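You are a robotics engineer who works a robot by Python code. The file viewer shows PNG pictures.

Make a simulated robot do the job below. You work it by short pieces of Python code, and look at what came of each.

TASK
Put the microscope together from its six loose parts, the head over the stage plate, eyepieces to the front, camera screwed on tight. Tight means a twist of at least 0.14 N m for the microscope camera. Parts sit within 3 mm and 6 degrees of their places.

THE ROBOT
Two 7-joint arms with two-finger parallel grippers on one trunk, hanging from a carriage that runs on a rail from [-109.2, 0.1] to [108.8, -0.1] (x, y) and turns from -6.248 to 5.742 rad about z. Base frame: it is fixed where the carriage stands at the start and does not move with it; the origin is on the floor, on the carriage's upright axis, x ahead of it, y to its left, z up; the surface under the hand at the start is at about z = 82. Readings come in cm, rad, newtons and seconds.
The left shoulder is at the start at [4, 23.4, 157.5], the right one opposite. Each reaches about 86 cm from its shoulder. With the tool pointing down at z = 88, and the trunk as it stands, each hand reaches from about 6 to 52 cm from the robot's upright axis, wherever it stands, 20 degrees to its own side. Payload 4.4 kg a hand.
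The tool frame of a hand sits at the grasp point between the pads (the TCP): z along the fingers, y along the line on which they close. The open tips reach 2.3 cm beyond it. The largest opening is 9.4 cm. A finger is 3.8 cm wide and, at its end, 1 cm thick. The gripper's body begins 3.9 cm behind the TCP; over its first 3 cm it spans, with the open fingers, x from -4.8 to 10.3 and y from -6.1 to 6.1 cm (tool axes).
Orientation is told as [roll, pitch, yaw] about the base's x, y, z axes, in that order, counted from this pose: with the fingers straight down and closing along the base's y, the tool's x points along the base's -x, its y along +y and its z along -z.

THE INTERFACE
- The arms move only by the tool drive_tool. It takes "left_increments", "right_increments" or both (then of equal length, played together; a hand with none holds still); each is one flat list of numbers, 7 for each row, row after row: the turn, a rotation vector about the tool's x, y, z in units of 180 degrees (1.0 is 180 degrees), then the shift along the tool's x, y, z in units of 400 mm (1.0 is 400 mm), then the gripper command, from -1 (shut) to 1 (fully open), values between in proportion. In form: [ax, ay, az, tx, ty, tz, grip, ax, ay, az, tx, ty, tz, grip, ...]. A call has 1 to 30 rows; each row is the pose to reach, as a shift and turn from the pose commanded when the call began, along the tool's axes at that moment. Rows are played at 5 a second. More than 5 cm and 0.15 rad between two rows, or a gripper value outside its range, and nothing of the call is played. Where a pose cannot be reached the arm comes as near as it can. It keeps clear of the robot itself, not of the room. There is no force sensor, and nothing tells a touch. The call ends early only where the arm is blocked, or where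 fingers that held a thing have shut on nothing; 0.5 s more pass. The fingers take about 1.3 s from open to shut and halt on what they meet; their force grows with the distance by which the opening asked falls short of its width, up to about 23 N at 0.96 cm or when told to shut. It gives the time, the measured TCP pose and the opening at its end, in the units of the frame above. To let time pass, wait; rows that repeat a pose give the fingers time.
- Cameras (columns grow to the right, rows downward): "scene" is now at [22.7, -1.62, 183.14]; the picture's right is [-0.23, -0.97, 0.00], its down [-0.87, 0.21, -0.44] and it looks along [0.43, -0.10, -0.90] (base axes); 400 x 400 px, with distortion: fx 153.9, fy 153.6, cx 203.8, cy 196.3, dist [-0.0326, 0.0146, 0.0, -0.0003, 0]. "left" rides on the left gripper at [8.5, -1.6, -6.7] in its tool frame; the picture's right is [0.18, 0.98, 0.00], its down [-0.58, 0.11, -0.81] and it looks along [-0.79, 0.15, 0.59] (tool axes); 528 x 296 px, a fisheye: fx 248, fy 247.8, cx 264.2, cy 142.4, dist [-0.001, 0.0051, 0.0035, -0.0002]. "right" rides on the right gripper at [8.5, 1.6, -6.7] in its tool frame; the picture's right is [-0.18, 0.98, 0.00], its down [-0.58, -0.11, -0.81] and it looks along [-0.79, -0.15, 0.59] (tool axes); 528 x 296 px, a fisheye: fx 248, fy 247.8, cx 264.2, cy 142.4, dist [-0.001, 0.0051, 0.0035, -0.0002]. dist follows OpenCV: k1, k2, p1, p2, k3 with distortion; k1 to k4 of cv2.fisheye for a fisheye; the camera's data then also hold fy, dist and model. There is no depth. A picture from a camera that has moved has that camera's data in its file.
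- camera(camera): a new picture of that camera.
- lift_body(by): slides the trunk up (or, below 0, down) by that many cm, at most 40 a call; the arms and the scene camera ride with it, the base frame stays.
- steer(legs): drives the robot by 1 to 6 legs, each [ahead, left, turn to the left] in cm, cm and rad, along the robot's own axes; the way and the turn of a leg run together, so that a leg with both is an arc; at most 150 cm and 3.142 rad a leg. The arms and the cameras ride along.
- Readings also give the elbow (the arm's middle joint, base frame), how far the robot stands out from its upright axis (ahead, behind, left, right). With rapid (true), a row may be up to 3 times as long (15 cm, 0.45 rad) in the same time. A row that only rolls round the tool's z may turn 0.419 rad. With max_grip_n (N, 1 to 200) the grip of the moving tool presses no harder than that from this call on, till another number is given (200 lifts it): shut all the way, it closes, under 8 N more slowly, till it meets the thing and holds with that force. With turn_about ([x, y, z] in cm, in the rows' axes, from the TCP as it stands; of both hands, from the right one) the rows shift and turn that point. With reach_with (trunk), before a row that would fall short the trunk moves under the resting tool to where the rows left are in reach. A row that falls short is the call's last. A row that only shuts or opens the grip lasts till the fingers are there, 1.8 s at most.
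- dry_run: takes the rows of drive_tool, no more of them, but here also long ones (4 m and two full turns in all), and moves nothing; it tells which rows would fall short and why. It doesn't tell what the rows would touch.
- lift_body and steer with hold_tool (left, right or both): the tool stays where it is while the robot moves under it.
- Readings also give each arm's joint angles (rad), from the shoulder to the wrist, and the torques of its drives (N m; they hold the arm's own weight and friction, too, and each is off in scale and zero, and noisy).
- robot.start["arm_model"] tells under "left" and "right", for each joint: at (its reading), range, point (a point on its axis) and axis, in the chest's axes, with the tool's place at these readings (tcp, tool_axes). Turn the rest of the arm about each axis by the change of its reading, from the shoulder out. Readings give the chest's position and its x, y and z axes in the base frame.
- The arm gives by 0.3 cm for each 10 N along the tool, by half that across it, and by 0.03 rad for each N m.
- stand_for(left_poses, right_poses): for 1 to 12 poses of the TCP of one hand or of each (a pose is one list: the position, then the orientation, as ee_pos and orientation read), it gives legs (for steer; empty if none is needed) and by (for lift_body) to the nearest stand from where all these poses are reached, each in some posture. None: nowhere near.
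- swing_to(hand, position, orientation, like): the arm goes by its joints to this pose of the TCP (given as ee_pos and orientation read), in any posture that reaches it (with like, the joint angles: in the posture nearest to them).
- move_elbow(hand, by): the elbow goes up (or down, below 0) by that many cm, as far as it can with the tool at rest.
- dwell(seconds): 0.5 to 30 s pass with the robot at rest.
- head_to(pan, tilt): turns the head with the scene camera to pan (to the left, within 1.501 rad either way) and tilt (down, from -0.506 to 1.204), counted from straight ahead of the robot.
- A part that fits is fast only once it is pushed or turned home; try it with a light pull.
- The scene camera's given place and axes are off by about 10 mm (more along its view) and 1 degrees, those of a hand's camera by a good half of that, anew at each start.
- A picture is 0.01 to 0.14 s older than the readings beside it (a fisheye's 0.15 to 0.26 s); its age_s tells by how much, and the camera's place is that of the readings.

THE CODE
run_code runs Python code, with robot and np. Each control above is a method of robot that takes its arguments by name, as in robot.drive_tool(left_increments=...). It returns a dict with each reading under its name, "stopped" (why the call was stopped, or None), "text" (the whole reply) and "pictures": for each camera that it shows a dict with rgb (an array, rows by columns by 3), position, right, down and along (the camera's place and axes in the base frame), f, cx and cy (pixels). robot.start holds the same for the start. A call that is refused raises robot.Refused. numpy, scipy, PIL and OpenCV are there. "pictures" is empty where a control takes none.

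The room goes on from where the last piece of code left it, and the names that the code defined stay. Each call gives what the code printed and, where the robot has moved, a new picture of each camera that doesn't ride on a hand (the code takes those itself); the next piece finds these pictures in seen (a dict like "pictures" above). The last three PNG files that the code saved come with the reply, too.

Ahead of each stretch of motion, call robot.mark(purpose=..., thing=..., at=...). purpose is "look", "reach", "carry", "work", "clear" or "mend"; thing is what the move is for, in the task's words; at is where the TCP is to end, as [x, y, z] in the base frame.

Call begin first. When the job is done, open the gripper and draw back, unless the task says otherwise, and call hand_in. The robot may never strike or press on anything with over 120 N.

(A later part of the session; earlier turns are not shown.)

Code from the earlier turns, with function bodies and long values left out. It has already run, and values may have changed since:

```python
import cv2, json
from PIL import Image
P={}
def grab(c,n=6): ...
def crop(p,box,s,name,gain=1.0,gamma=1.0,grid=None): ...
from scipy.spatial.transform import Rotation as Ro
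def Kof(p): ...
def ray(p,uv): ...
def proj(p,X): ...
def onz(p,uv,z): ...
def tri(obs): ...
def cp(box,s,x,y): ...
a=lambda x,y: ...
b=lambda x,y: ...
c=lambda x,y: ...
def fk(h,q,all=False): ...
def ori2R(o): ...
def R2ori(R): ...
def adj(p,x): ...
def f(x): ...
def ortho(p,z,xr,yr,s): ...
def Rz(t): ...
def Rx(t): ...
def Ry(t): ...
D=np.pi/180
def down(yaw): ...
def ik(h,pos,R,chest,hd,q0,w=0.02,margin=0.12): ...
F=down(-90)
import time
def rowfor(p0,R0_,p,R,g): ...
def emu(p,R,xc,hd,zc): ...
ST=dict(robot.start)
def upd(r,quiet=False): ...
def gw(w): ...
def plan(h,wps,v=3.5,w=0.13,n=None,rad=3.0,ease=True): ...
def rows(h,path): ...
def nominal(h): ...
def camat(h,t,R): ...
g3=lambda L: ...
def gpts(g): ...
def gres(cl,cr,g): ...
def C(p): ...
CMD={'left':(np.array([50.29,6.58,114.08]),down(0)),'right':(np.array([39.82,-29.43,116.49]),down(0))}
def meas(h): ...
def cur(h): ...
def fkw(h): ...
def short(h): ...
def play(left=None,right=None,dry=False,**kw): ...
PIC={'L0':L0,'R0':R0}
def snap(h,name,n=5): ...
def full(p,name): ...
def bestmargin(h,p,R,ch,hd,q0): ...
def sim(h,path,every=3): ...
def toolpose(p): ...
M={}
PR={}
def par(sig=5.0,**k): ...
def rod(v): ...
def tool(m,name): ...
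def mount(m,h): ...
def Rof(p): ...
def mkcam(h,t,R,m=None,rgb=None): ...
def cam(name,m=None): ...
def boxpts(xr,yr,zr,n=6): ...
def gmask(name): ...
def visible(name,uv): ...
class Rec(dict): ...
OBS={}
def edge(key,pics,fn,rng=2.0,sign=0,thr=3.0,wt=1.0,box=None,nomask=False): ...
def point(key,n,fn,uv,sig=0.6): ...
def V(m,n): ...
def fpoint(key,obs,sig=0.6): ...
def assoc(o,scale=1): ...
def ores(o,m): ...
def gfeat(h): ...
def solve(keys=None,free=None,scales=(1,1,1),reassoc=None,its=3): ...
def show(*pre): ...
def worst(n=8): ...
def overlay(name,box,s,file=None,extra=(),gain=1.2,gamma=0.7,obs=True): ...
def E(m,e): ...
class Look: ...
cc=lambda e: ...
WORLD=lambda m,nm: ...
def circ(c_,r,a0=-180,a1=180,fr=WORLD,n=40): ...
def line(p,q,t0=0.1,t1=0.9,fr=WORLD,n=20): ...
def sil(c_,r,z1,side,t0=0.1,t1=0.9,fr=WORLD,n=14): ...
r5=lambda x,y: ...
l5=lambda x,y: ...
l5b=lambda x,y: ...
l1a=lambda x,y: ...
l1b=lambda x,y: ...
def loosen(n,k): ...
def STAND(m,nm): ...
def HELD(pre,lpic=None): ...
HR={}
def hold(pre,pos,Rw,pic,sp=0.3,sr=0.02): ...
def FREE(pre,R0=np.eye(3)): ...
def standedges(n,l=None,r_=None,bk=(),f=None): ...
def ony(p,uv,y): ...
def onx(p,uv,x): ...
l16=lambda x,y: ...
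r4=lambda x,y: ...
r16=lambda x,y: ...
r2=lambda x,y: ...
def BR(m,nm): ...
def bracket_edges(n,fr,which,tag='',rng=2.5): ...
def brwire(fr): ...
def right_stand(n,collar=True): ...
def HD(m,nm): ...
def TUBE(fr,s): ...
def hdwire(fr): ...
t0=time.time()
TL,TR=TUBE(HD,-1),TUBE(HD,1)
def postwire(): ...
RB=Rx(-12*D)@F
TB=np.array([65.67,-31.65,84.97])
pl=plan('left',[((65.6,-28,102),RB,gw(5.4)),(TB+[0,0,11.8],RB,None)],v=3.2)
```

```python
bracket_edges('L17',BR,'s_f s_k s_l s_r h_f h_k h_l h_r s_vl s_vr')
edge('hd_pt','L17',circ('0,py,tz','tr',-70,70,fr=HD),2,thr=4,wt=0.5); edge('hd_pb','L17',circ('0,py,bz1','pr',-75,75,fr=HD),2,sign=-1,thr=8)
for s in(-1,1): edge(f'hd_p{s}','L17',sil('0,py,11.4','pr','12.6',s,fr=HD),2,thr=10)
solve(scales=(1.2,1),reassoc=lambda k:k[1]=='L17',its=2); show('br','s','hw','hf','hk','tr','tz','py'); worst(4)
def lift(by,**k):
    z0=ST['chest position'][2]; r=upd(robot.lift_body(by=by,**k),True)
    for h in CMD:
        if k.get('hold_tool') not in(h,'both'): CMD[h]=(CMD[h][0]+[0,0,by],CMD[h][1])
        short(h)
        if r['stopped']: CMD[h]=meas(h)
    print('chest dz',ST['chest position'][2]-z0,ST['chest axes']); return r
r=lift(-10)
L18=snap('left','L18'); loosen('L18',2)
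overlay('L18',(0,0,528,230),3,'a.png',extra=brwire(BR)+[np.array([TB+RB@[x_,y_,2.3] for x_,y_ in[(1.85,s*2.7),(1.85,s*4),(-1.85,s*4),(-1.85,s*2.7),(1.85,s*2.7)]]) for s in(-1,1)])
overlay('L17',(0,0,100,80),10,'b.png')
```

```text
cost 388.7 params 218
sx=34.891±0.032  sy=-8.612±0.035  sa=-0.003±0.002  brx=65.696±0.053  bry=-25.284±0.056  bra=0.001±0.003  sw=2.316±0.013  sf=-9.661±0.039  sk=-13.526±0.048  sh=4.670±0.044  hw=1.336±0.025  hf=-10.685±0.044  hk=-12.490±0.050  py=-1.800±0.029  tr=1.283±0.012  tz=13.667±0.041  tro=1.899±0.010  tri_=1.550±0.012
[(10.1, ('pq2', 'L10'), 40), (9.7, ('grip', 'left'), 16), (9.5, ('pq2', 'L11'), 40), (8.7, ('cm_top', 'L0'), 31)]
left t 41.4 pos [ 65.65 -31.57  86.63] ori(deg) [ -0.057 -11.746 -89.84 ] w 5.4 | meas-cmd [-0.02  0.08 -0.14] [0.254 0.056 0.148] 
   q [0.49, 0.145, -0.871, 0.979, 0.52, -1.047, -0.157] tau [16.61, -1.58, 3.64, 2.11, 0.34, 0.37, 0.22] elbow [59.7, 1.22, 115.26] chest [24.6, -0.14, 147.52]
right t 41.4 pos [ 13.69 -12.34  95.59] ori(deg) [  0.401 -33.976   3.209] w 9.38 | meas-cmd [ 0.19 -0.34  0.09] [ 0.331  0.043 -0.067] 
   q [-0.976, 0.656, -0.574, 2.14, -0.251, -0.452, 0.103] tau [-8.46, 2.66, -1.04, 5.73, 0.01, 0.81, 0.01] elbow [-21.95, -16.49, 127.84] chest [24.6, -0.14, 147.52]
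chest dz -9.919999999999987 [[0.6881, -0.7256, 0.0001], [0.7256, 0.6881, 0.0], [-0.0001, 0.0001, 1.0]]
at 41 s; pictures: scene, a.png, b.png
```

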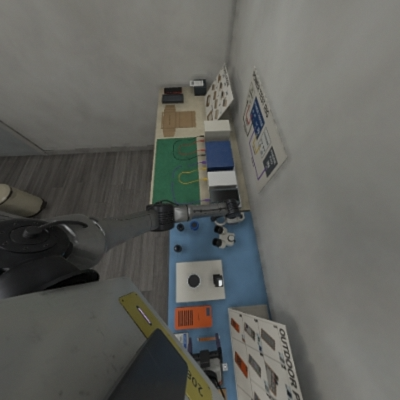

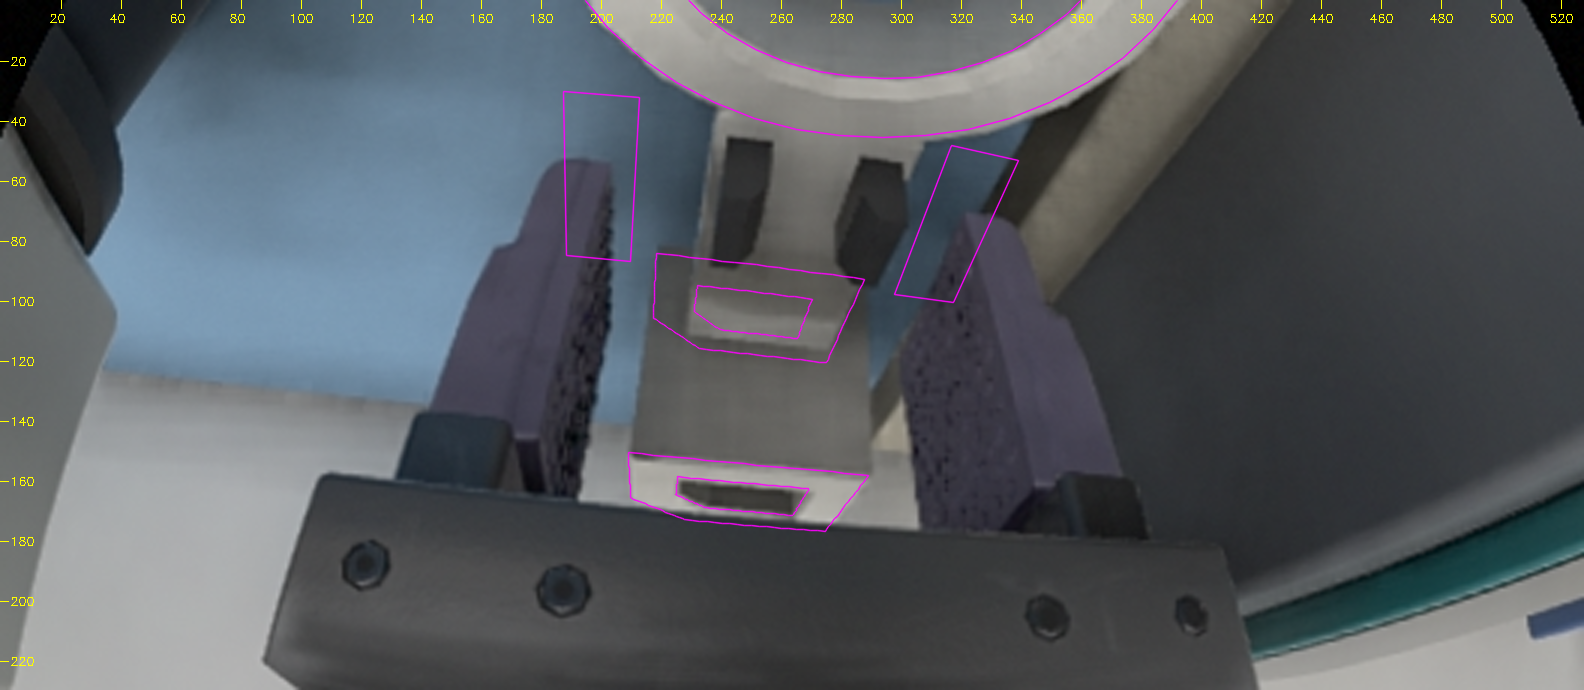

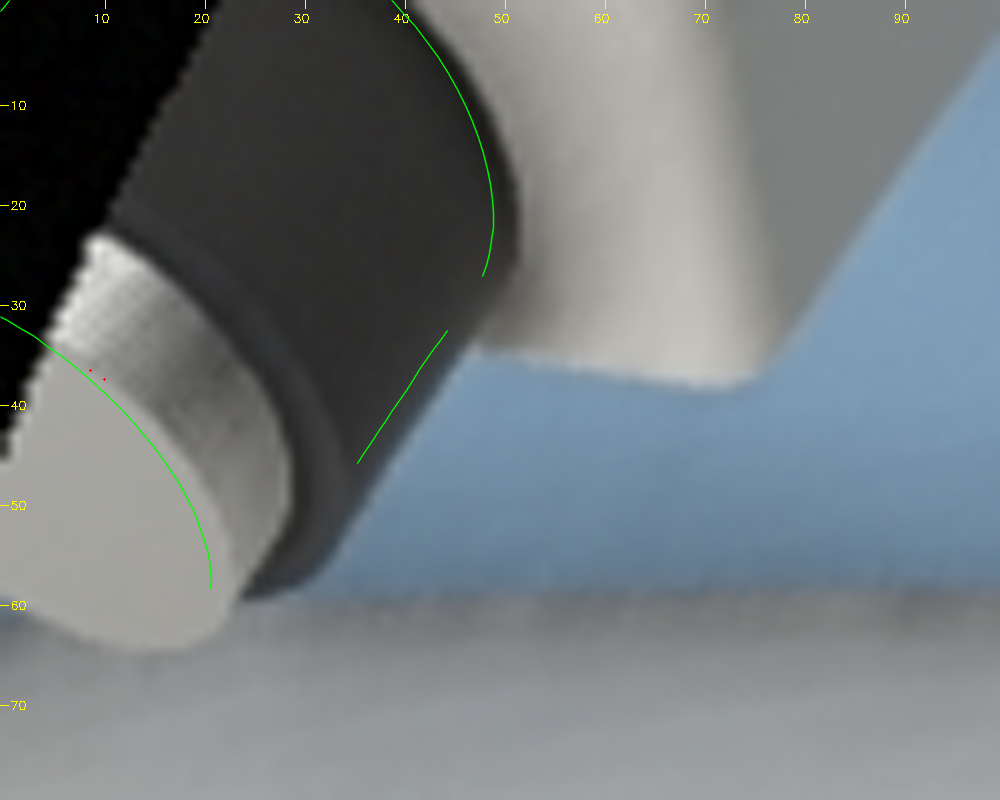

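```python
for h in('left','right'): par(**{h+'F':(0,0.005),h+'U':(0,1.5),h+'V':(0,1.5),h+'K':(0,0.002),h+'A':(0,0.001)})
def mkcam(h,t,R,m=None,rgb=None):
    m=M if m is None else m
    a_,b_=mount(m,h); q=P[h]
    return dict(position=np.array(t)+R@a_,R=R@b_,f=q['f']*(1+m[h+'F']),fy=q['fy']*(1+m[h+'F']+m[h+'A']),cx=q['cx']+m[h+'U'],cy=q['cy']+m[h+'V'],dist=q['dist']+[m[h+'K'],0,0,0],model='fisheye',rgb=rgb)
for o in OBS.values(): o.pop('dep',None)
bracket_edges('L18',BR,'s_f ri a_l a_r s_vl s_vr ro_far1 ro_far2 h_f')
for k,o in OBS.items():
    if k[1]=='L17' and k[0].startswith('hd'): o['rng']=3.5
edge('cm_top','L11',circ('cmx,cmy,cmz','cmr'),2)
solve(scales=(1.3,1,1),its=2); show('left','right','br','s','hw','hf','hk','rh','ri','ro','zt'); worst(6)
t,R=tool(M,'L18'); print(t-cur('left')[0],Ro.from_matrix(R@RB.T).as_rotvec()/D)
TB=np.array([M['brx'],M['bry']-6.4,M['zt']+2.95])-(t-cur('left')[0])*0.7; print(TB)
r=play(left=plan('left',[(TB,RB,None)],n=3)+[(TB,RB,-1.0)],max_grip_n=200)
L19=snap('left','L19'); loosen('L19',2)
overlay('L19',(0,0,528,230),3,'a.png',extra=brwire(BR))
```

```text
cost 456.8 params 234
left0=-0.002±0.003  left1=0.006±0.004  left2=0.012±0.001  left3=0.227±0.019  left4=0.502±0.041  left5=-0.031±0.056  right0=-0.002±0.004  right1=0.007±0.004  right2=0.011±0.001  right3=0.121±0.025  right4=-0.210±0.041  right5=0.099±0.061  zt=82.060±0.062  sx=34.879±0.034  sy=-8.605±0.036  sa=-0.003±0.002  brx=65.714±0.048  bry=-25.318±0.057  bra=-0.000±0.002  ro=3.860±0.013  ri=2.715±0.012  rh=1.945±0.040  sw=2.332±0.009  sf=-9.644±0.038  sk=-13.554±0.050  sh=4.673±0.038  hw=1.348±0.026  hf=-10.712±0.044  hk=-12.509±0.051  leftF=-0.001±0.002  leftU=-0.475±0.931  leftV=0.654±0.699  leftK=-0.000±0.001  leftA=0.000±0.001  rightF=-0.002±0.002  rightU=-0.072±1.019  rightV=-0.684±0.927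  rightK=-0.000±0.002  rightA=0.000±0.001
[(24.2, ('cm_top', 'L11'), 32), (10.2, ('pq2', 'L10'), 40), (9.9, ('grip', 'left'), 16), (9.6, ('pq2', 'L11'), 40), (9.4, ('br_ro_far1', 'L18'), 14), (8.0, ('br_ri', 'L16'), 40)]
[-0.124  0.07  -0.129] [ 0.29  -0.003  0.081]
[ 65.801 -31.767  85.101]
MSG ["left joints allow a turn about the tool's z of: [3.142, -2.967]"]
left t 43.3 pos [ 65.72 -31.72  84.87] ori(deg) [ -0.172 -11.975 -90.012] w 2.97 | meas-cmd [-0.081  0.047 -0.231] [ 0.025  0.168 -0.047] 
   q [0.506, 0.108, -0.869, 0.866, 0.529, -0.977, -0.199] tau [15.66, -0.62, 3.26, 3.24, 0.18, 0.21, 0.39] elbow [59.01, 0.09, 115.56] chest [24.6, -0.12, 147.51]
at 43 s; pictures: scene, a.png
```

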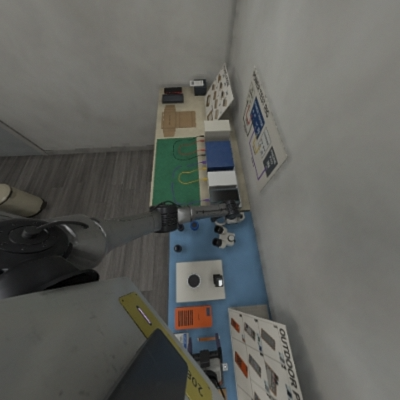

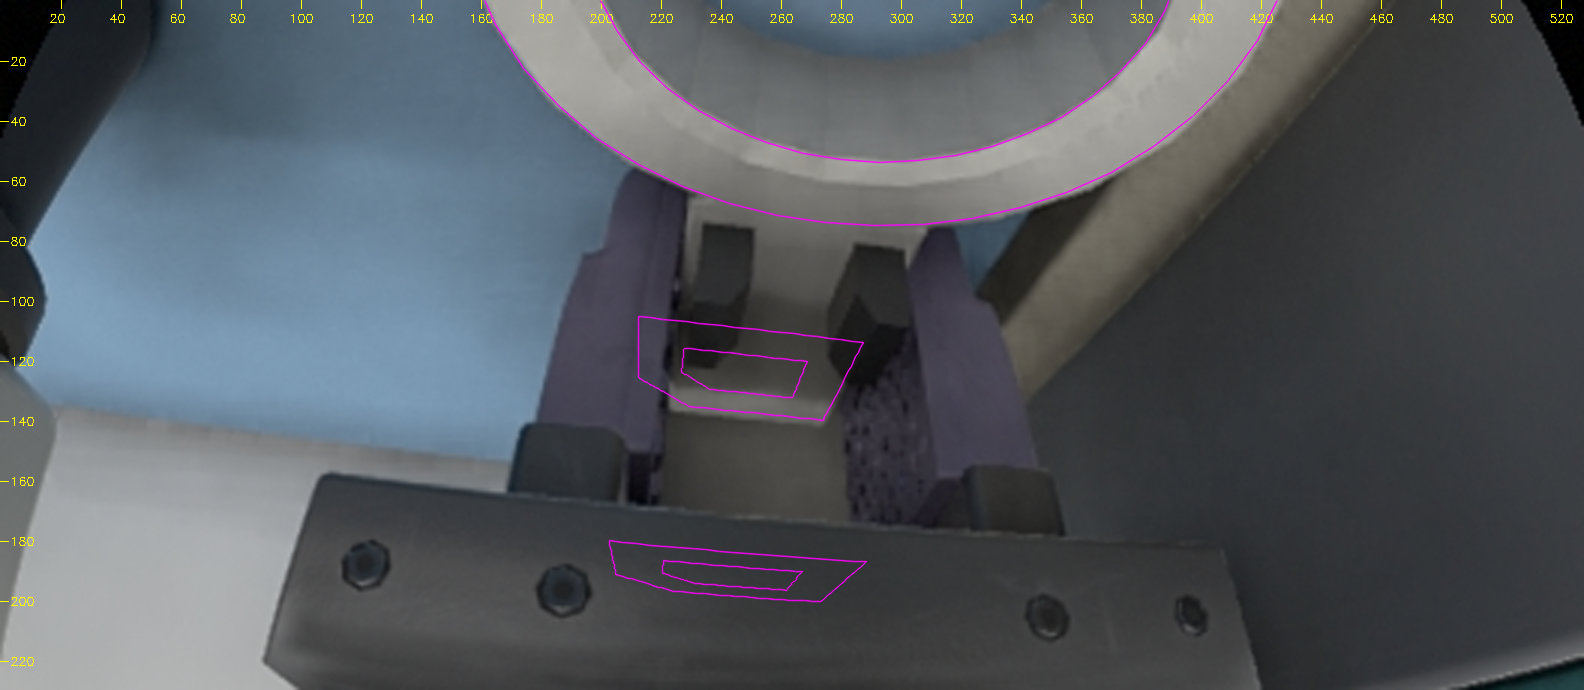

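```python
del OBS[('cm_top','L11')]
bracket_edges('L19',BR,'ri ro_far1 ro_far2')
solve(scales=(1.2,1),reassoc=lambda k:k[1]=='L19',its=2)
HB=hold('hB',BR(M,0)[0],BR(M,0)[1],'L19',0.08,[0.02,0.01,0.005])
def toolfor(pre,t,R):
    """tool pose that brings the held frame to (t,R)"""
    Rh=HR[pre]@rod([M[pre+'a'],M[pre+'b'],M[pre+'c']]); Rt=R@Rh.T
    return np.array(t)-Rt@V(M,pre),Rt
Tg,Rg=toolfor('hB',[34.86,-20.1+11.6,102.6],np.eye(3)); print(Tg,R2ori(Rg)/D)
robot.mark(purpose='carry',thing='head holder',at=(Tg-[0,0,7.7]).round(1).tolist())
r=lift(10)
L20=snap('left','L20')
if not r['stopped'] and ST['left_width']>2.8:
    p0=cur('left')[0]
    pl=plan('left',[((p0[0],p0[1]+0.5,105.5),RB,None),(Tg+[3,0,1.6],RB,None),(Tg,RB,None)],v=3.2)
    if play(left=pl,dry=True):
        r=play(left=pl)
        L21=snap('left','L21'); R21=snap('right','R21'); loosen('L21',3); loosen('R21',3)
        overlay('L21',(0,0,528,230),3,'a.png',extra=brwire(HB)[:3]+postwire()); overlay('R21',(170,55,350,190),8,'b.png',extra=brwire(HB)+postwire())
```

```text
cost 454.2 params 240
[ 34.875 -14.958 105.361] [ -0.171 -11.882 -89.969]
left t 45.1 pos [ 65.8  -31.83  94.75] ori(deg) [ -0.172 -11.975 -90.012] w 2.96 | meas-cmd [-0.001 -0.063 -0.351] [ 0.025  0.168 -0.047] 
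   q [0.506, 0.106, -0.867, 0.862, 0.529, -0.974, -0.201] tau [17.32, -1.49, 4.1, 3.56, 0.16, 0.29, 0.38] elbow [58.88, 0.26, 125.54] chest [24.46, 0.01, 157.38]
right t 45.1 pos [ 13.51 -12.25 105.46] ori(deg) [  0.401 -33.976   3.151] w 9.38 | meas-cmd [ 0.01 -0.25 -0.04] [ 0.331  0.043 -0.125] 
   q [-0.972, 0.653, -0.576, 2.135, -0.251, -0.45, 0.103] tau [-9.11, 3.32, -0.7, 5.92, -0.15, 0.58, 0.02] elbow [-21.73, -16.35, 138.19] chest [24.46, 0.01, 157.38]
chest dz 9.870000000000005 [[0.6881, -0.7256, -0.0003], [0.7256, 0.6881, 0.0], [0.0002, -0.0002, 1.0]]
dry 16 every row is in reach
MSG ["left joints allow a turn about the tool's z of: [4.887, -1.745]"]
left t 48.8 pos [ 34.69 -14.72 105.11] ori(deg) [ -0.172 -12.089 -90.012] w 2.96 | meas-cmd [-0.185  0.238 -0.251] [-0.089  0.168 -0.048] 
   q [-0.066, 0.248, -1.166, 1.936, -0.047, -1.491, 0.422] tau [3.06, -3.45, 1.08, 5.41, 0.19, 0.33, 0.3] elbow [48.27, 18.68, 120.45] chest [24.47, 0.0, 157.38]
at 49 s; pictures: scene, a.png, b.png
```

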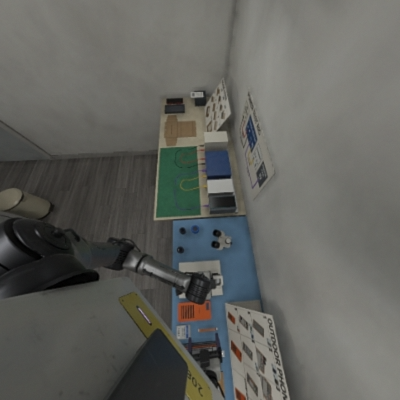

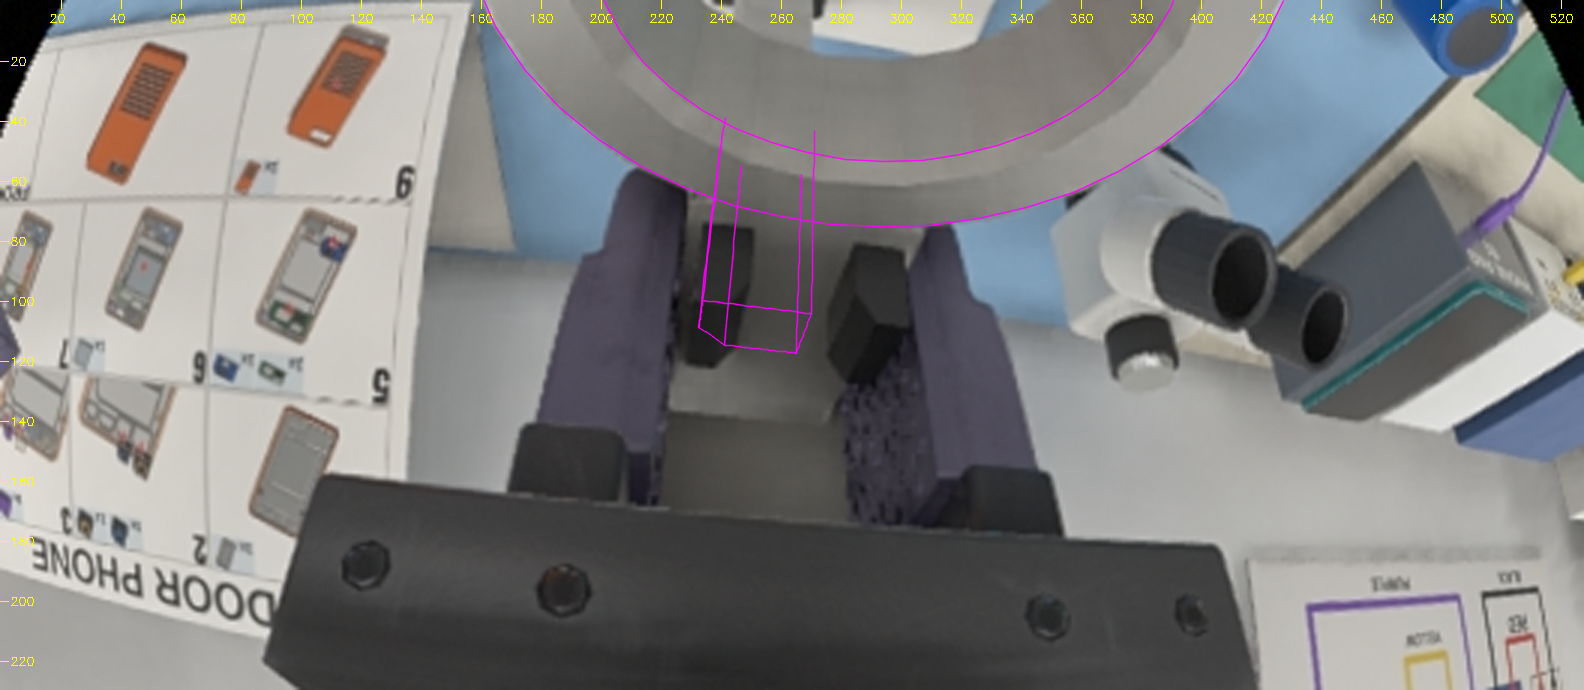

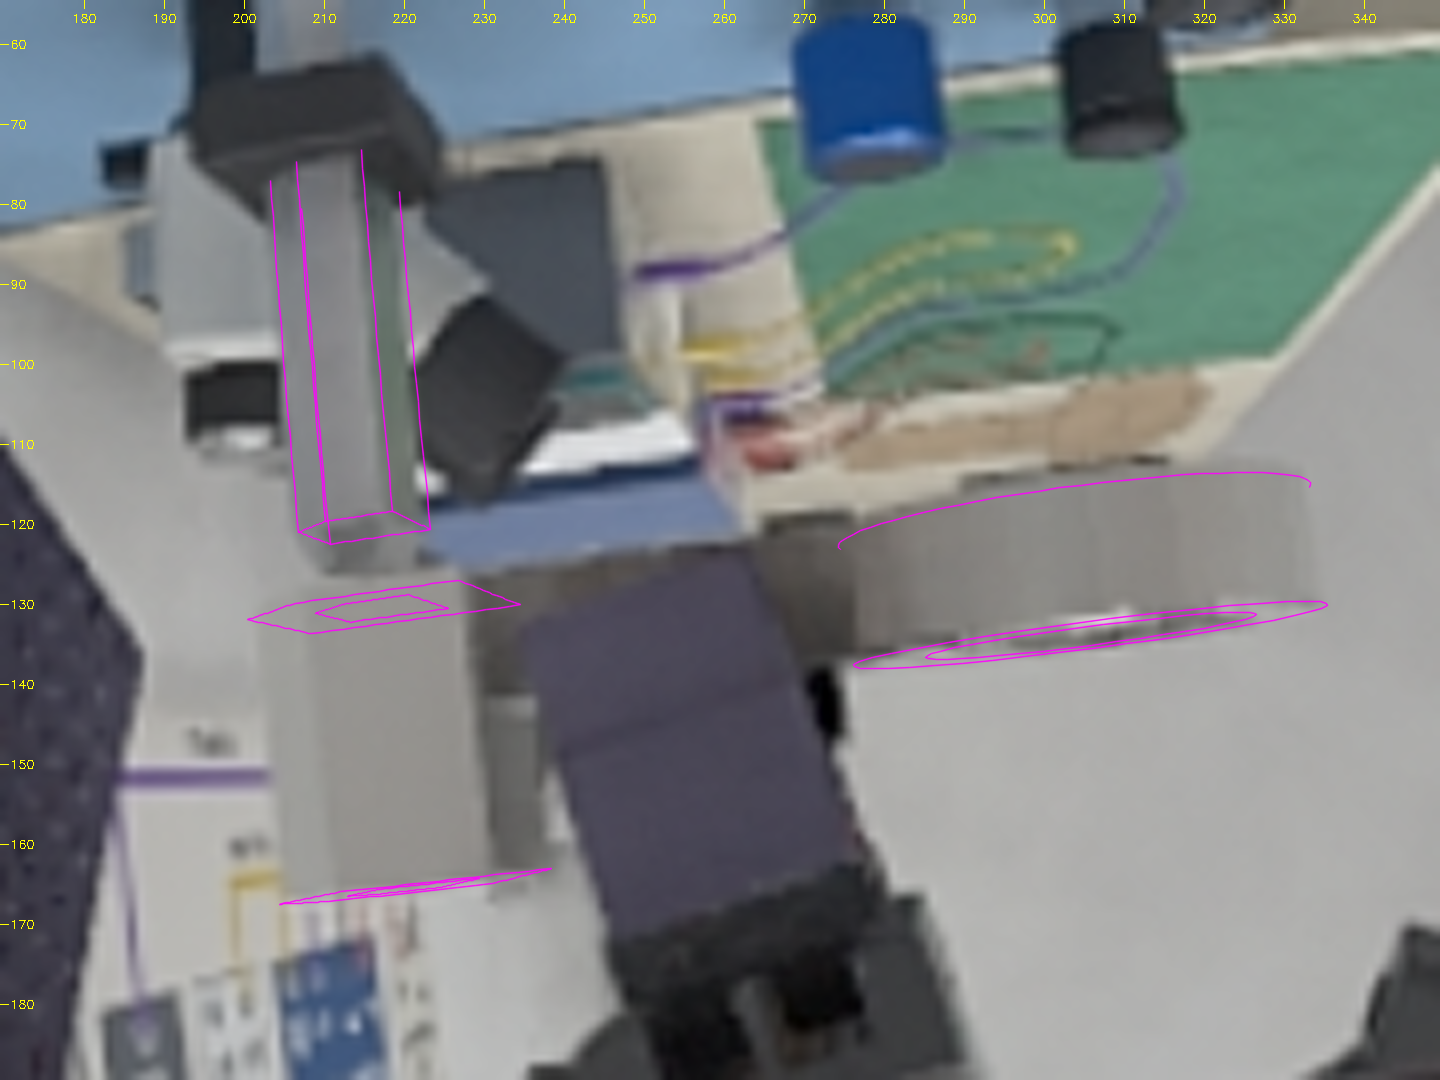

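```python
right_stand('R21')
def post_edges(n,zr=('czt+0.3','pzs'),which='k m f'):
    if 'k' in which: edge('po_k',n,line(f'-pw+.7,pk,{zr[0]}',f'-pw+.7,pk,{zr[1]}',0,1,STAND),1.5,thr=6)
    if 'm' in which: edge('po_m',n,line(f'-pw,pf,{zr[0]}',f'-pw,pf,{zr[1]}',0,1,STAND),1.5,thr=6)
    if 'f' in which: edge('po_f',n,line(f'pw,pf,{zr[0]}',f'pw,pf,{zr[1]}',0,1,STAND),1.5,thr=6)
post_edges('R16 R21'); post_edges('R5 R6 R11',which='k m'); post_edges('L11',('86','91'),'m f'); post_edges('L5',('86','93'),'m f'); post_edges('L21',('87.5','89.5'),'f')
def collar_edges(n):
    edge('c_va',n,line('-cw,cb,czb','-cw,cb,czt',.2,.8,STAND,8),1.5,thr=10); edge('c_vb',n,line('cw,cf,czb','cw,cf,czt',.2,.8,STAND,8),1.5,thr=10)
collar_edges('R16 R21')
def head_world(n):
    for s in(-1,1):
        edge(f'hd_tl{s}',n,sil('0,0,0','tro','-2.4',s,fr=TL),2.5,thr=10); edge(f'hd_p{s}',n,sil('0,py,11.6','pr','12.6',s,fr=HD),2,thr=10)
    edge('hd_pb',n,circ('0,py,bz1','pr',-60,60,fr=HD),2,sign=-1,thr=8)
head_world('L21'); edge('cm_top','L21',circ('cmx,cmy,cmz','cmr'),2); standedges('L21',None,(0.01,0.15),[(0.6,0.97)])
point('P1','L21',lambda m,o,nm:V(m,'P1')[None],cp((0,0),3,1476,93),1.2)
bracket_edges('L21',HB,'ri ro_far1 ro_far2 a_s'); bracket_edges('L19',HB,'ri ro_far1 ro_far2','h')
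def br_side(n,fr):
    edge('bs_1',n,line('-sw,sf,0','-sw,sf,sh',fr=fr),2,thr=6); edge('bs_2',n,line('sw,sf,2.3','sw,sf,sh',fr=fr),2,thr=6)
    edge('bs_3',n,line('-aw,-6.9,0','-aw,-9.6,0',fr=fr),2.5,thr=6); edge('bs_4',n,line('-aw,-3.6,0','-aw,-5,0',fr=fr),2.5,thr=6)
    edge('bs_5',n,circ('0,0,0','ro',-60,70,fr),2.5,thr=6); edge('bs_6',n,sil('0,0,0','ro','rh',-1,fr=fr),2,thr=3)
br_side('R21',HB)
solve(scales=(1.3,1,1),reassoc=lambda k:k[1] in('L21','R21') or k[0].startswith('po_'),its=2); show('hB','L21','R21','pw','pf','pk','s','hf','hk','cz'); worst(6)
def br_off(n):
    t,R=HB(M,n); hole=t+R@[0,(M['sf']+M['sk']+M['hf']+M['hk'])/4,0]; ts,Rs_=STAND(M,0); post=ts+Rs_@[0,(M['pf']+M['pk'])/2,M['czt']]
    print('hole',hole,'post',post,'delta',post-hole,'rot',Ro.from_matrix(Rs_@R.T).as_rotvec()/D,'tool-cmd',tool(M,n)[0]-PIC[n]['cmd'][0]); return post-hole
dl=br_off('L21')
overlay('L21',(180,0,528,150),4,'a.png'); overlay('R21',(170,55,350,190),8,'b.png')
```

```text
cost 640.3 params 262
sx=34.879±0.032  sy=-8.613±0.033  sa=-0.003±0.002  czt=94.808±0.074  czb=93.474±0.049  sw=2.329±0.008  sf=-9.601±0.029  sk=-13.507±0.041  sh=4.720±0.034  hf=-10.671±0.036  hk=-12.464±0.043  pw=1.308±0.008  pf=-10.593±0.023  pk=-12.390±0.024  hBx=6.896±0.032  hBy=-0.011±0.016  hBz=1.393±0.049  hBa=-0.007±0.003  hBb=-0.007±0.004  hBc=-0.000±0.005  L21_0=-0.004±0.002  L21_1=-0.004±0.002  L21_2=-0.001±0.002  L21_3=0.097±0.054  L21_4=0.036±0.047  L21_5=-0.147±0.046  R21_0=-0.001±0.002  R21_1=0.002±0.002  R21_2=0.000±0.003  R21_3=-0.068±0.074  R21_4=0.092±0.071  R21_5=0.086±0.070
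[(19.6, ('cm_top', 'L21'), 30), (19.0, ('bs_5', 'R21'), 39), (16.3, ('br_ro_far1', 'L21'), 12), (11.2, ('brh_ro_far1', 'L19'), 12), (10.8, ('bs_4', 'R21'), 20), (10.6, ('br_ri', 'L16'), 40)]
hole [ 34.753 -19.793 102.357] post [ 34.844 -20.104  94.808] delta [ 0.091 -0.311 -7.55 ] rot [ 0.744  0.685 -0.116] tool-cmd [-0.109  0.28  -0.333]
at 49 s; pictures: a.png, b.png
```

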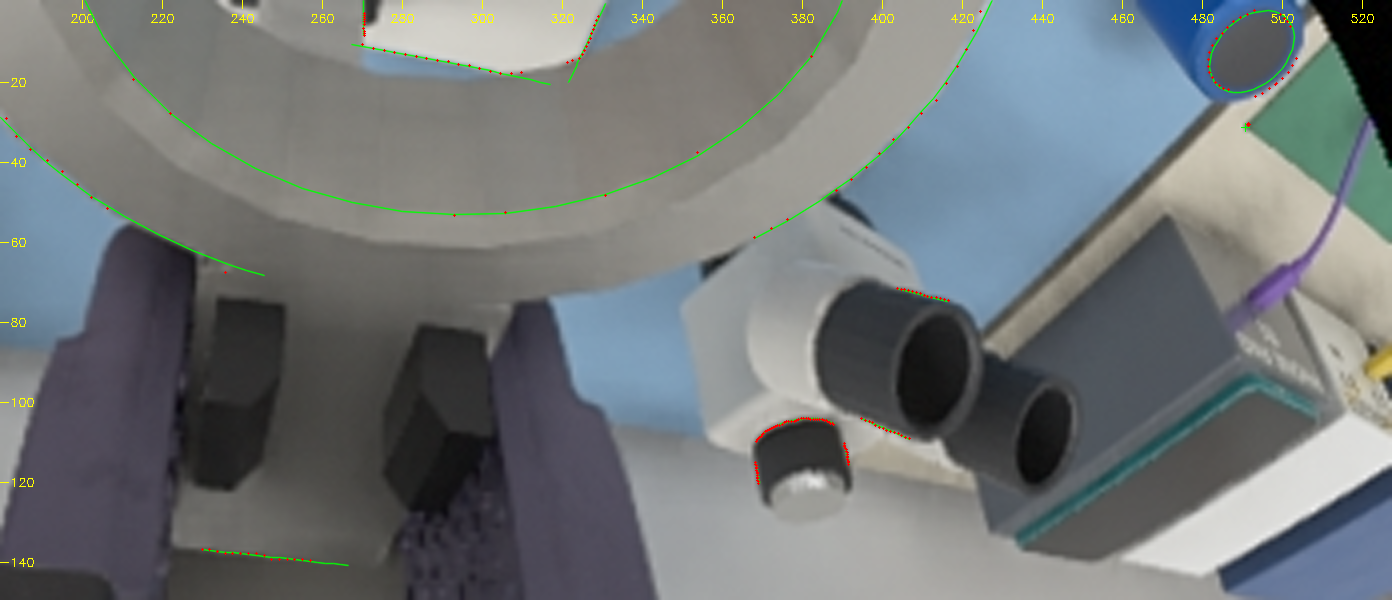

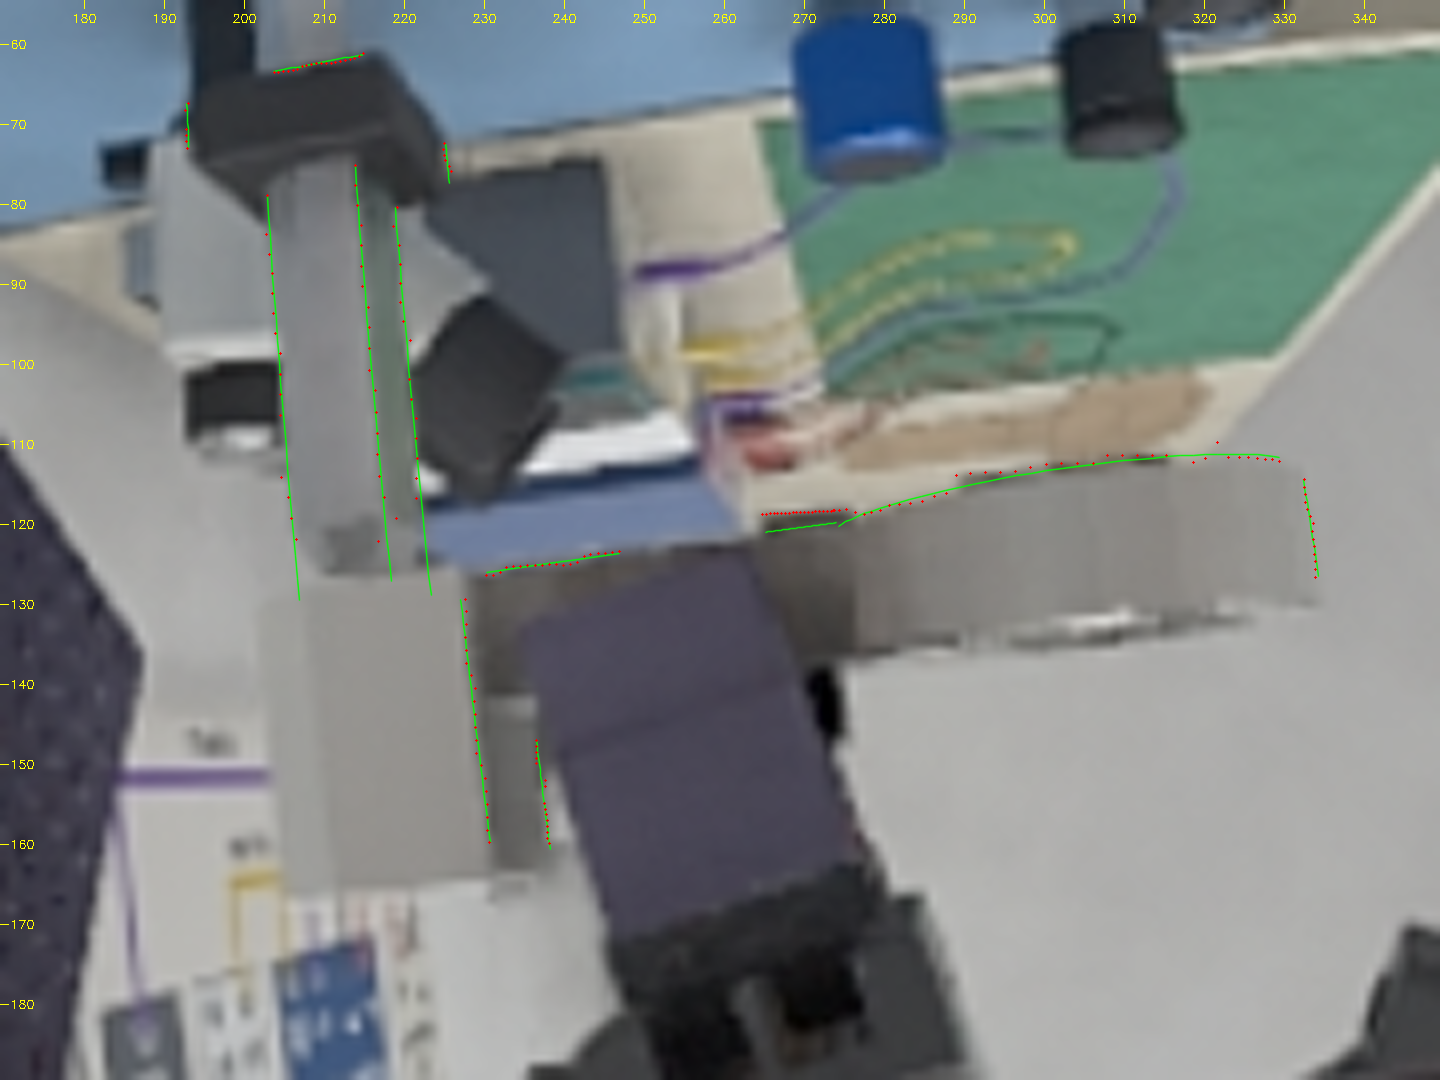

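```python
for k in[('bs_4','R21'),('bs_5','R21'),('cm_top','L21')]: del OBS[k]
M['pzs']=101.0; PR['pzs']=(101.0,0.001); PR['hBa']=(0,0.003); PR['hBb']=(0,0.002)
solve(scales=(1,1),reassoc=lambda k:k[1] in('L21','R21') or k[0].startswith('po_'),its=2); dl=br_off('L21')
p0,R0_=cur('left'); d=np.array([dl[0],dl[1]*0.85,0]); RB2=Rx(0.3*D)@Ry(0.15*D)@RB
r=play(left=[(p0+d+[0,0,z],RB2,-1.0) for z in(-0.15,-0.45,-0.85,-1.3,-1.8,-2.1)])
L22=snap('left','L22'); R22=snap('right','R22')
Image.fromarray(overlay('R22',(170,55,350,190),7,extra=brwire(HB)+postwire())).save('b.png'); overlay('L22',(120,0,450,180),4,'a.png',extra=brwire(HB)[:3])
```

```text
cost 577.3 params 262
hole [ 34.775 -19.8   102.339] post [ 34.84  -20.108  94.802] delta [ 0.065 -0.308 -7.537] rot [ 0.538  0.246 -0.061] tool-cmd [-0.079  0.287 -0.324]
MSG ["left joints allow a turn about the tool's z of: [4.887, -1.745]"]
left t 50.3 pos [ 34.85 -15.14 103.01] ori(deg) [ -0.057 -11.459 -89.954] w 2.96 | meas-cmd [-0.09   0.08  -0.251] [ 0.241 -0.094  0.033] 
   q [-0.059, 0.236, -1.161, 1.861, -0.042, -1.435, 0.419] tau [3.88, -5.35, 1.49, 5.07, 0.08, 0.78, 0.31] elbow [47.85, 18.13, 120.34] chest [24.47, 0.03, 157.38]
at 50 s; pictures: scene, b.png, a.png
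```

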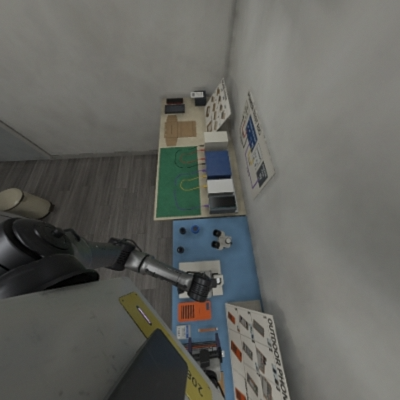

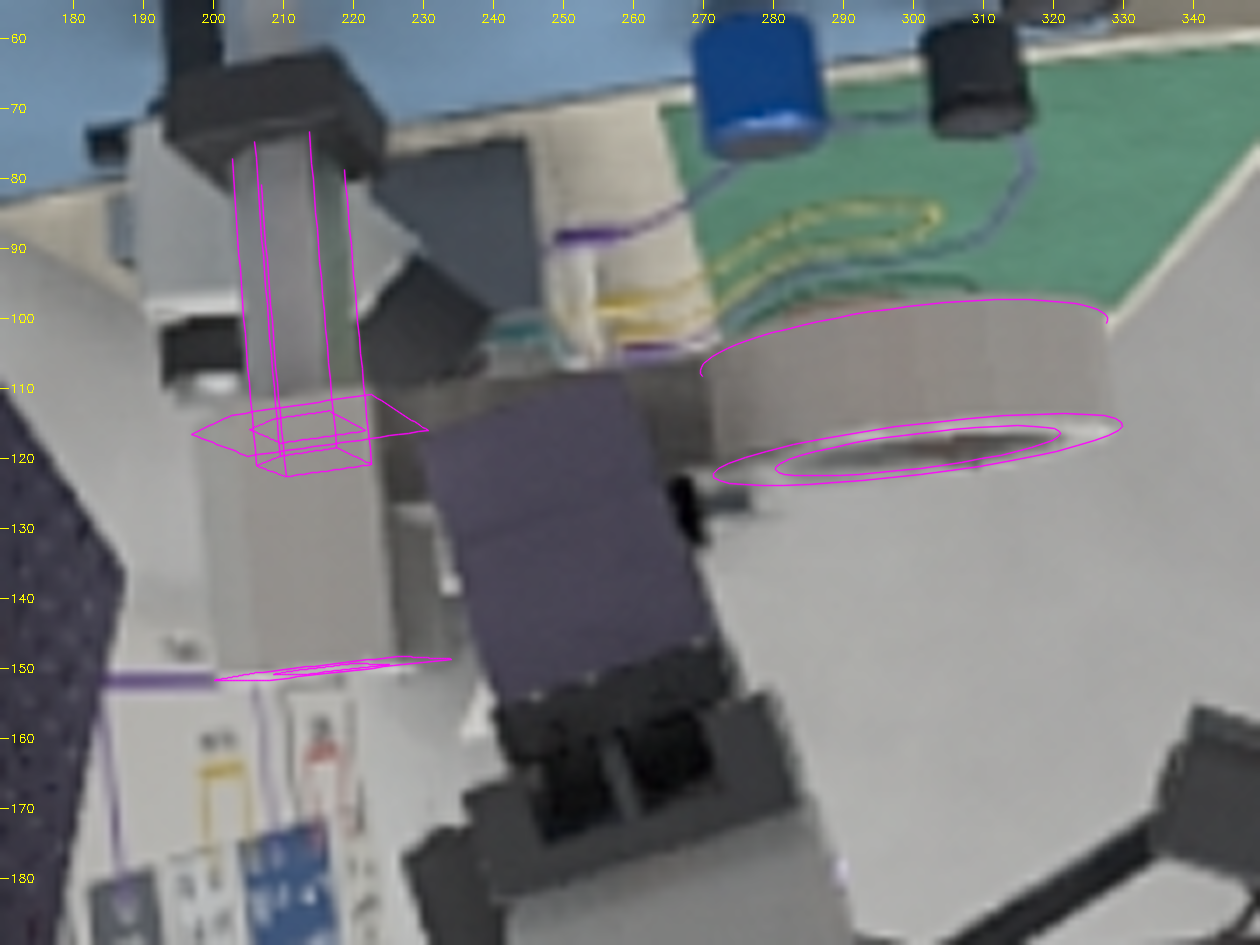

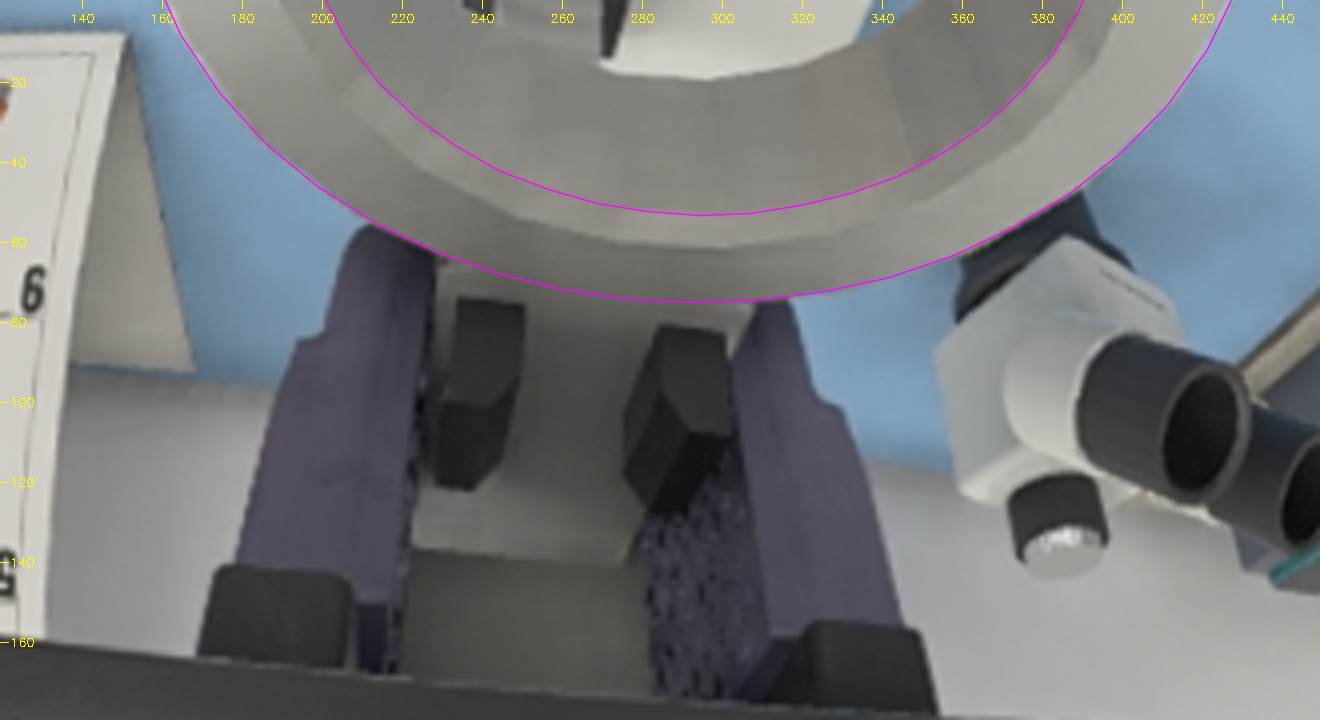

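```python
p0,R0_=cur('left')
robot.mark(purpose='work',thing='head holder',at=(p0-[0,0,5.5]).round(1).tolist())
r=play(left=plan('left',[(p0+[0,0.03,-5.5],None,None)],v=0.9))
L23=snap('left','L23'); R23=snap('right','R23')
print(HB(M,'L23')[0])
Image.fromarray(overlay('R23',(170,45,350,160),8,extra=brwire(HB)[:3])).save('b.png'); overlay('L23',(120,0,450,180),4,'a.png',extra=brwire(HB)[:3])
```

```text
MSG ["left joints allow a turn about the tool's z of: [4.712, -1.745]"]
left t 52.3 pos [ 34.77 -15.11  97.77] ori(deg) [ -0.172 -11.975 -90.012] w 2.97 | meas-cmd [-0.17   0.08   0.009] [-0.275  0.018 -0.047] 
   q [-0.052, 0.223, -1.173, 1.688, -0.049, -1.272, 0.436] tau [2.89, -3.34, 1.7, 3.42, 0.07, 0.52, 0.25] elbow [48.07, 17.6, 120.35] chest [24.48, 0.03, 157.39]
[34.767 -8.677 95.083]
at 52 s; pictures: scene, b.png, a.png
```

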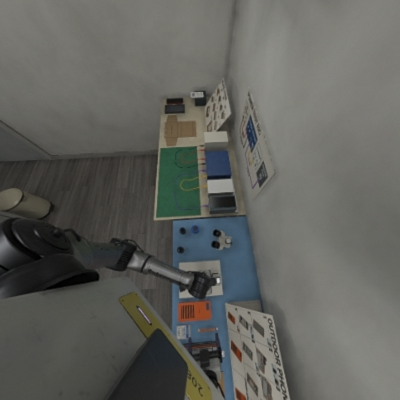

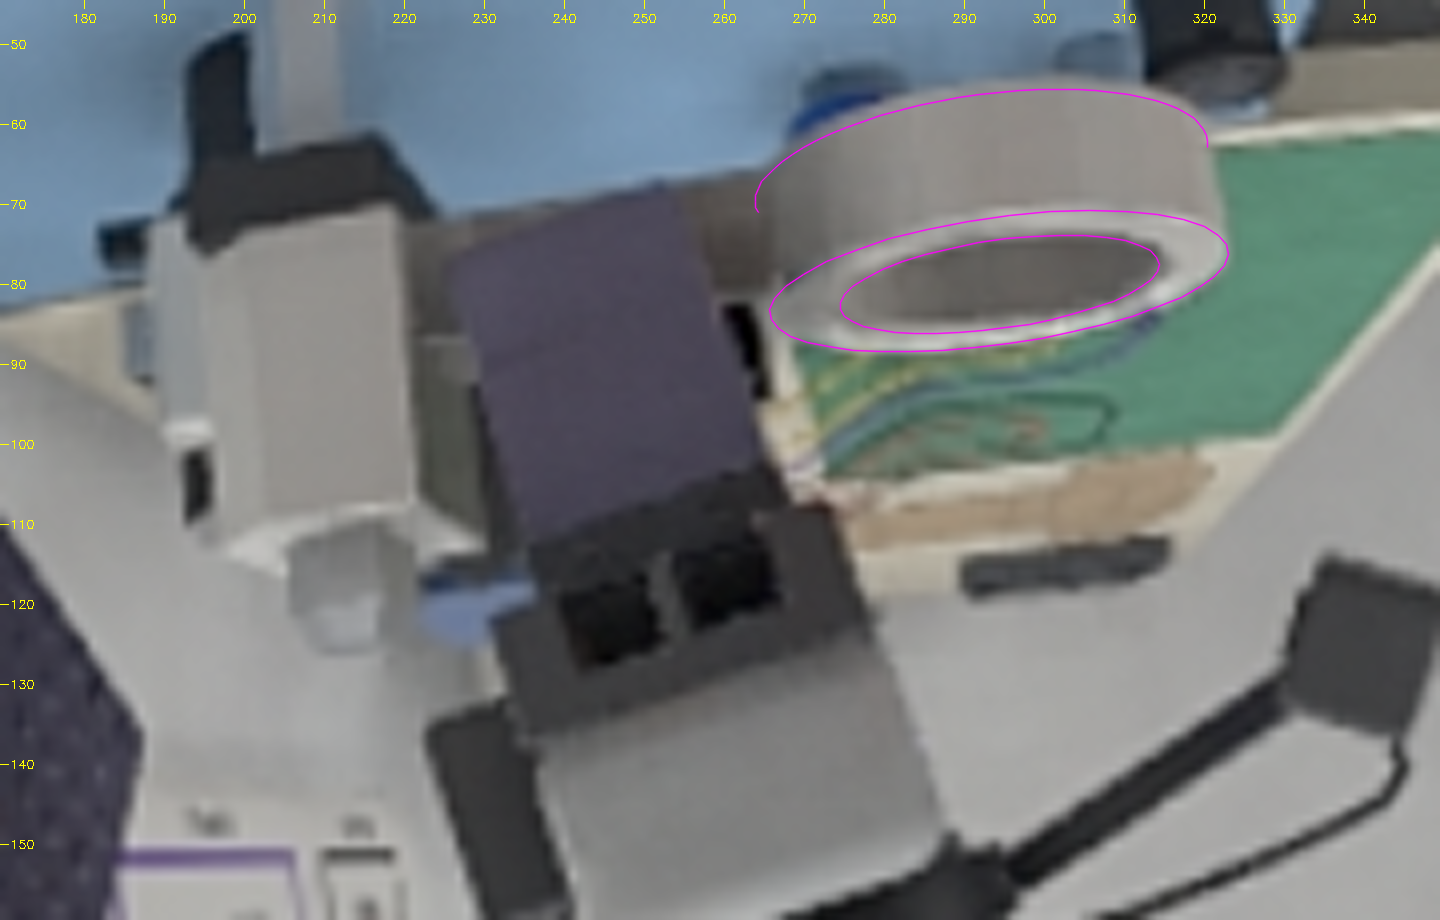

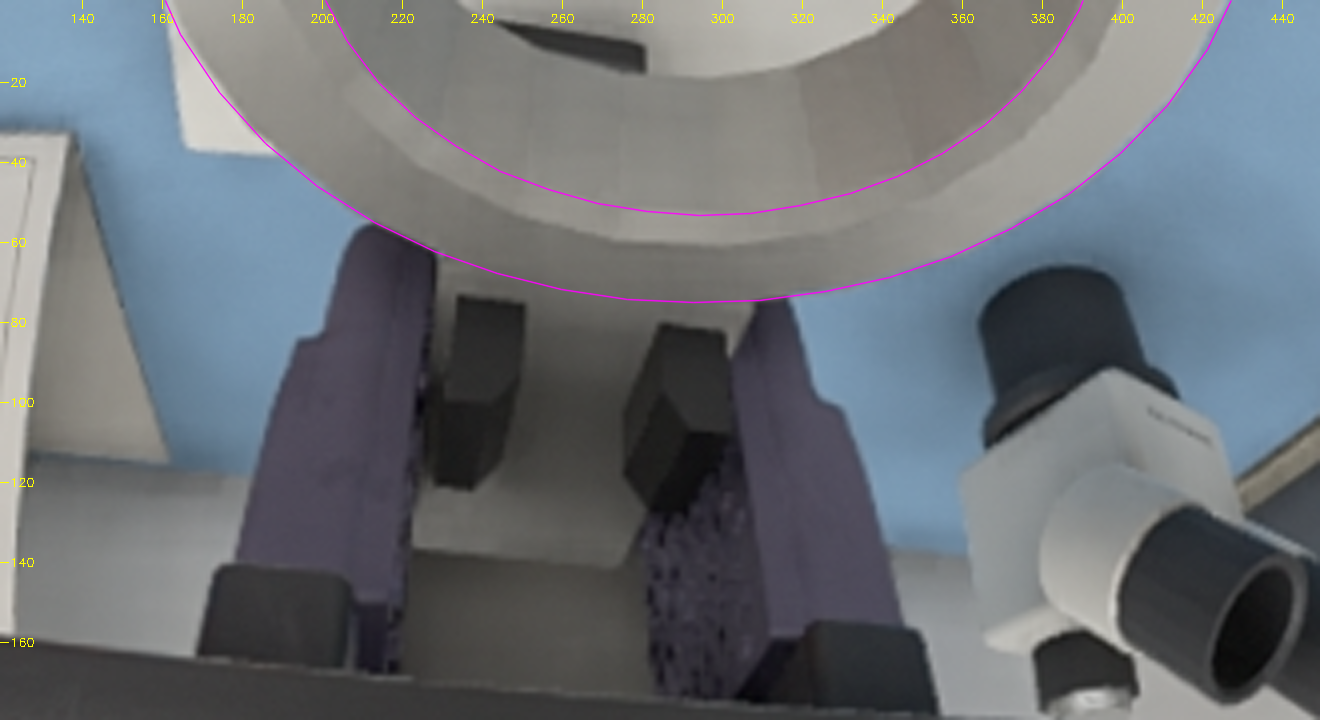

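```python
p0,R0_=cur('left')
r=play(left=[(p0+[0,0,-0.2],R0_,-1.0),(p0+[0,0,-0.45],R0_,-1.0)])
L24=snap('left','L24'); R24=snap('right','R24')
def shift(p,q,box):
    x0,y0,x1,y1=box; A=p['rgb'][y0:y1,x0:x1].mean(2).astype(np.float32); B=q['rgb'].mean(2).astype(np.float32)
    W=np.array([[1,0,x0],[0,1,y0]],np.float32); cc_,W=cv2.findTransformECC(A,B,W,cv2.MOTION_TRANSLATION,(3,100,1e-5),None,1); return W[:,2]-[x0,y0],round(cc_,3)
print(shift(R23,R24,(200,68,224,78)),shift(R23,R24,(197,104,226,113)),shift(R23,R24,(272,68,318,86)))
Image.fromarray(np.hstack([overlay('R23',(180,55,260,135),10,obs=False),overlay('R24',(180,55,260,135),10,obs=False)])).save('b.png'); overlay('L24',(340,50,490,200),7,'a.png',extra=hdwire(HD))
```

```text
MSG ["left joints allow a turn about the tool's z of: [4.712, -1.745]"]
left t 52.8 pos [ 34.77 -15.11  97.74] ori(deg) [ -0.172 -11.975 -90.012] w 2.97 | meas-cmd [-0.17   0.08   0.429] [-0.275  0.018 -0.047] 
   q [-0.052, 0.222, -1.171, 1.686, -0.049, -1.271, 0.436] tau [3.05, -1.92, 1.67, -0.47, 0.21, 0.77, 0.35] elbow [47.28, 17.47, 120.28] chest [24.49, 0.05, 157.4]
(array([-0.181,  0.201]), 0.997) (array([0.021, 0.23 ]), 0.968) (array([-0.581, -0.372]), 0.967)
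at 53 s; pictures: scene, b.png, a.png
```

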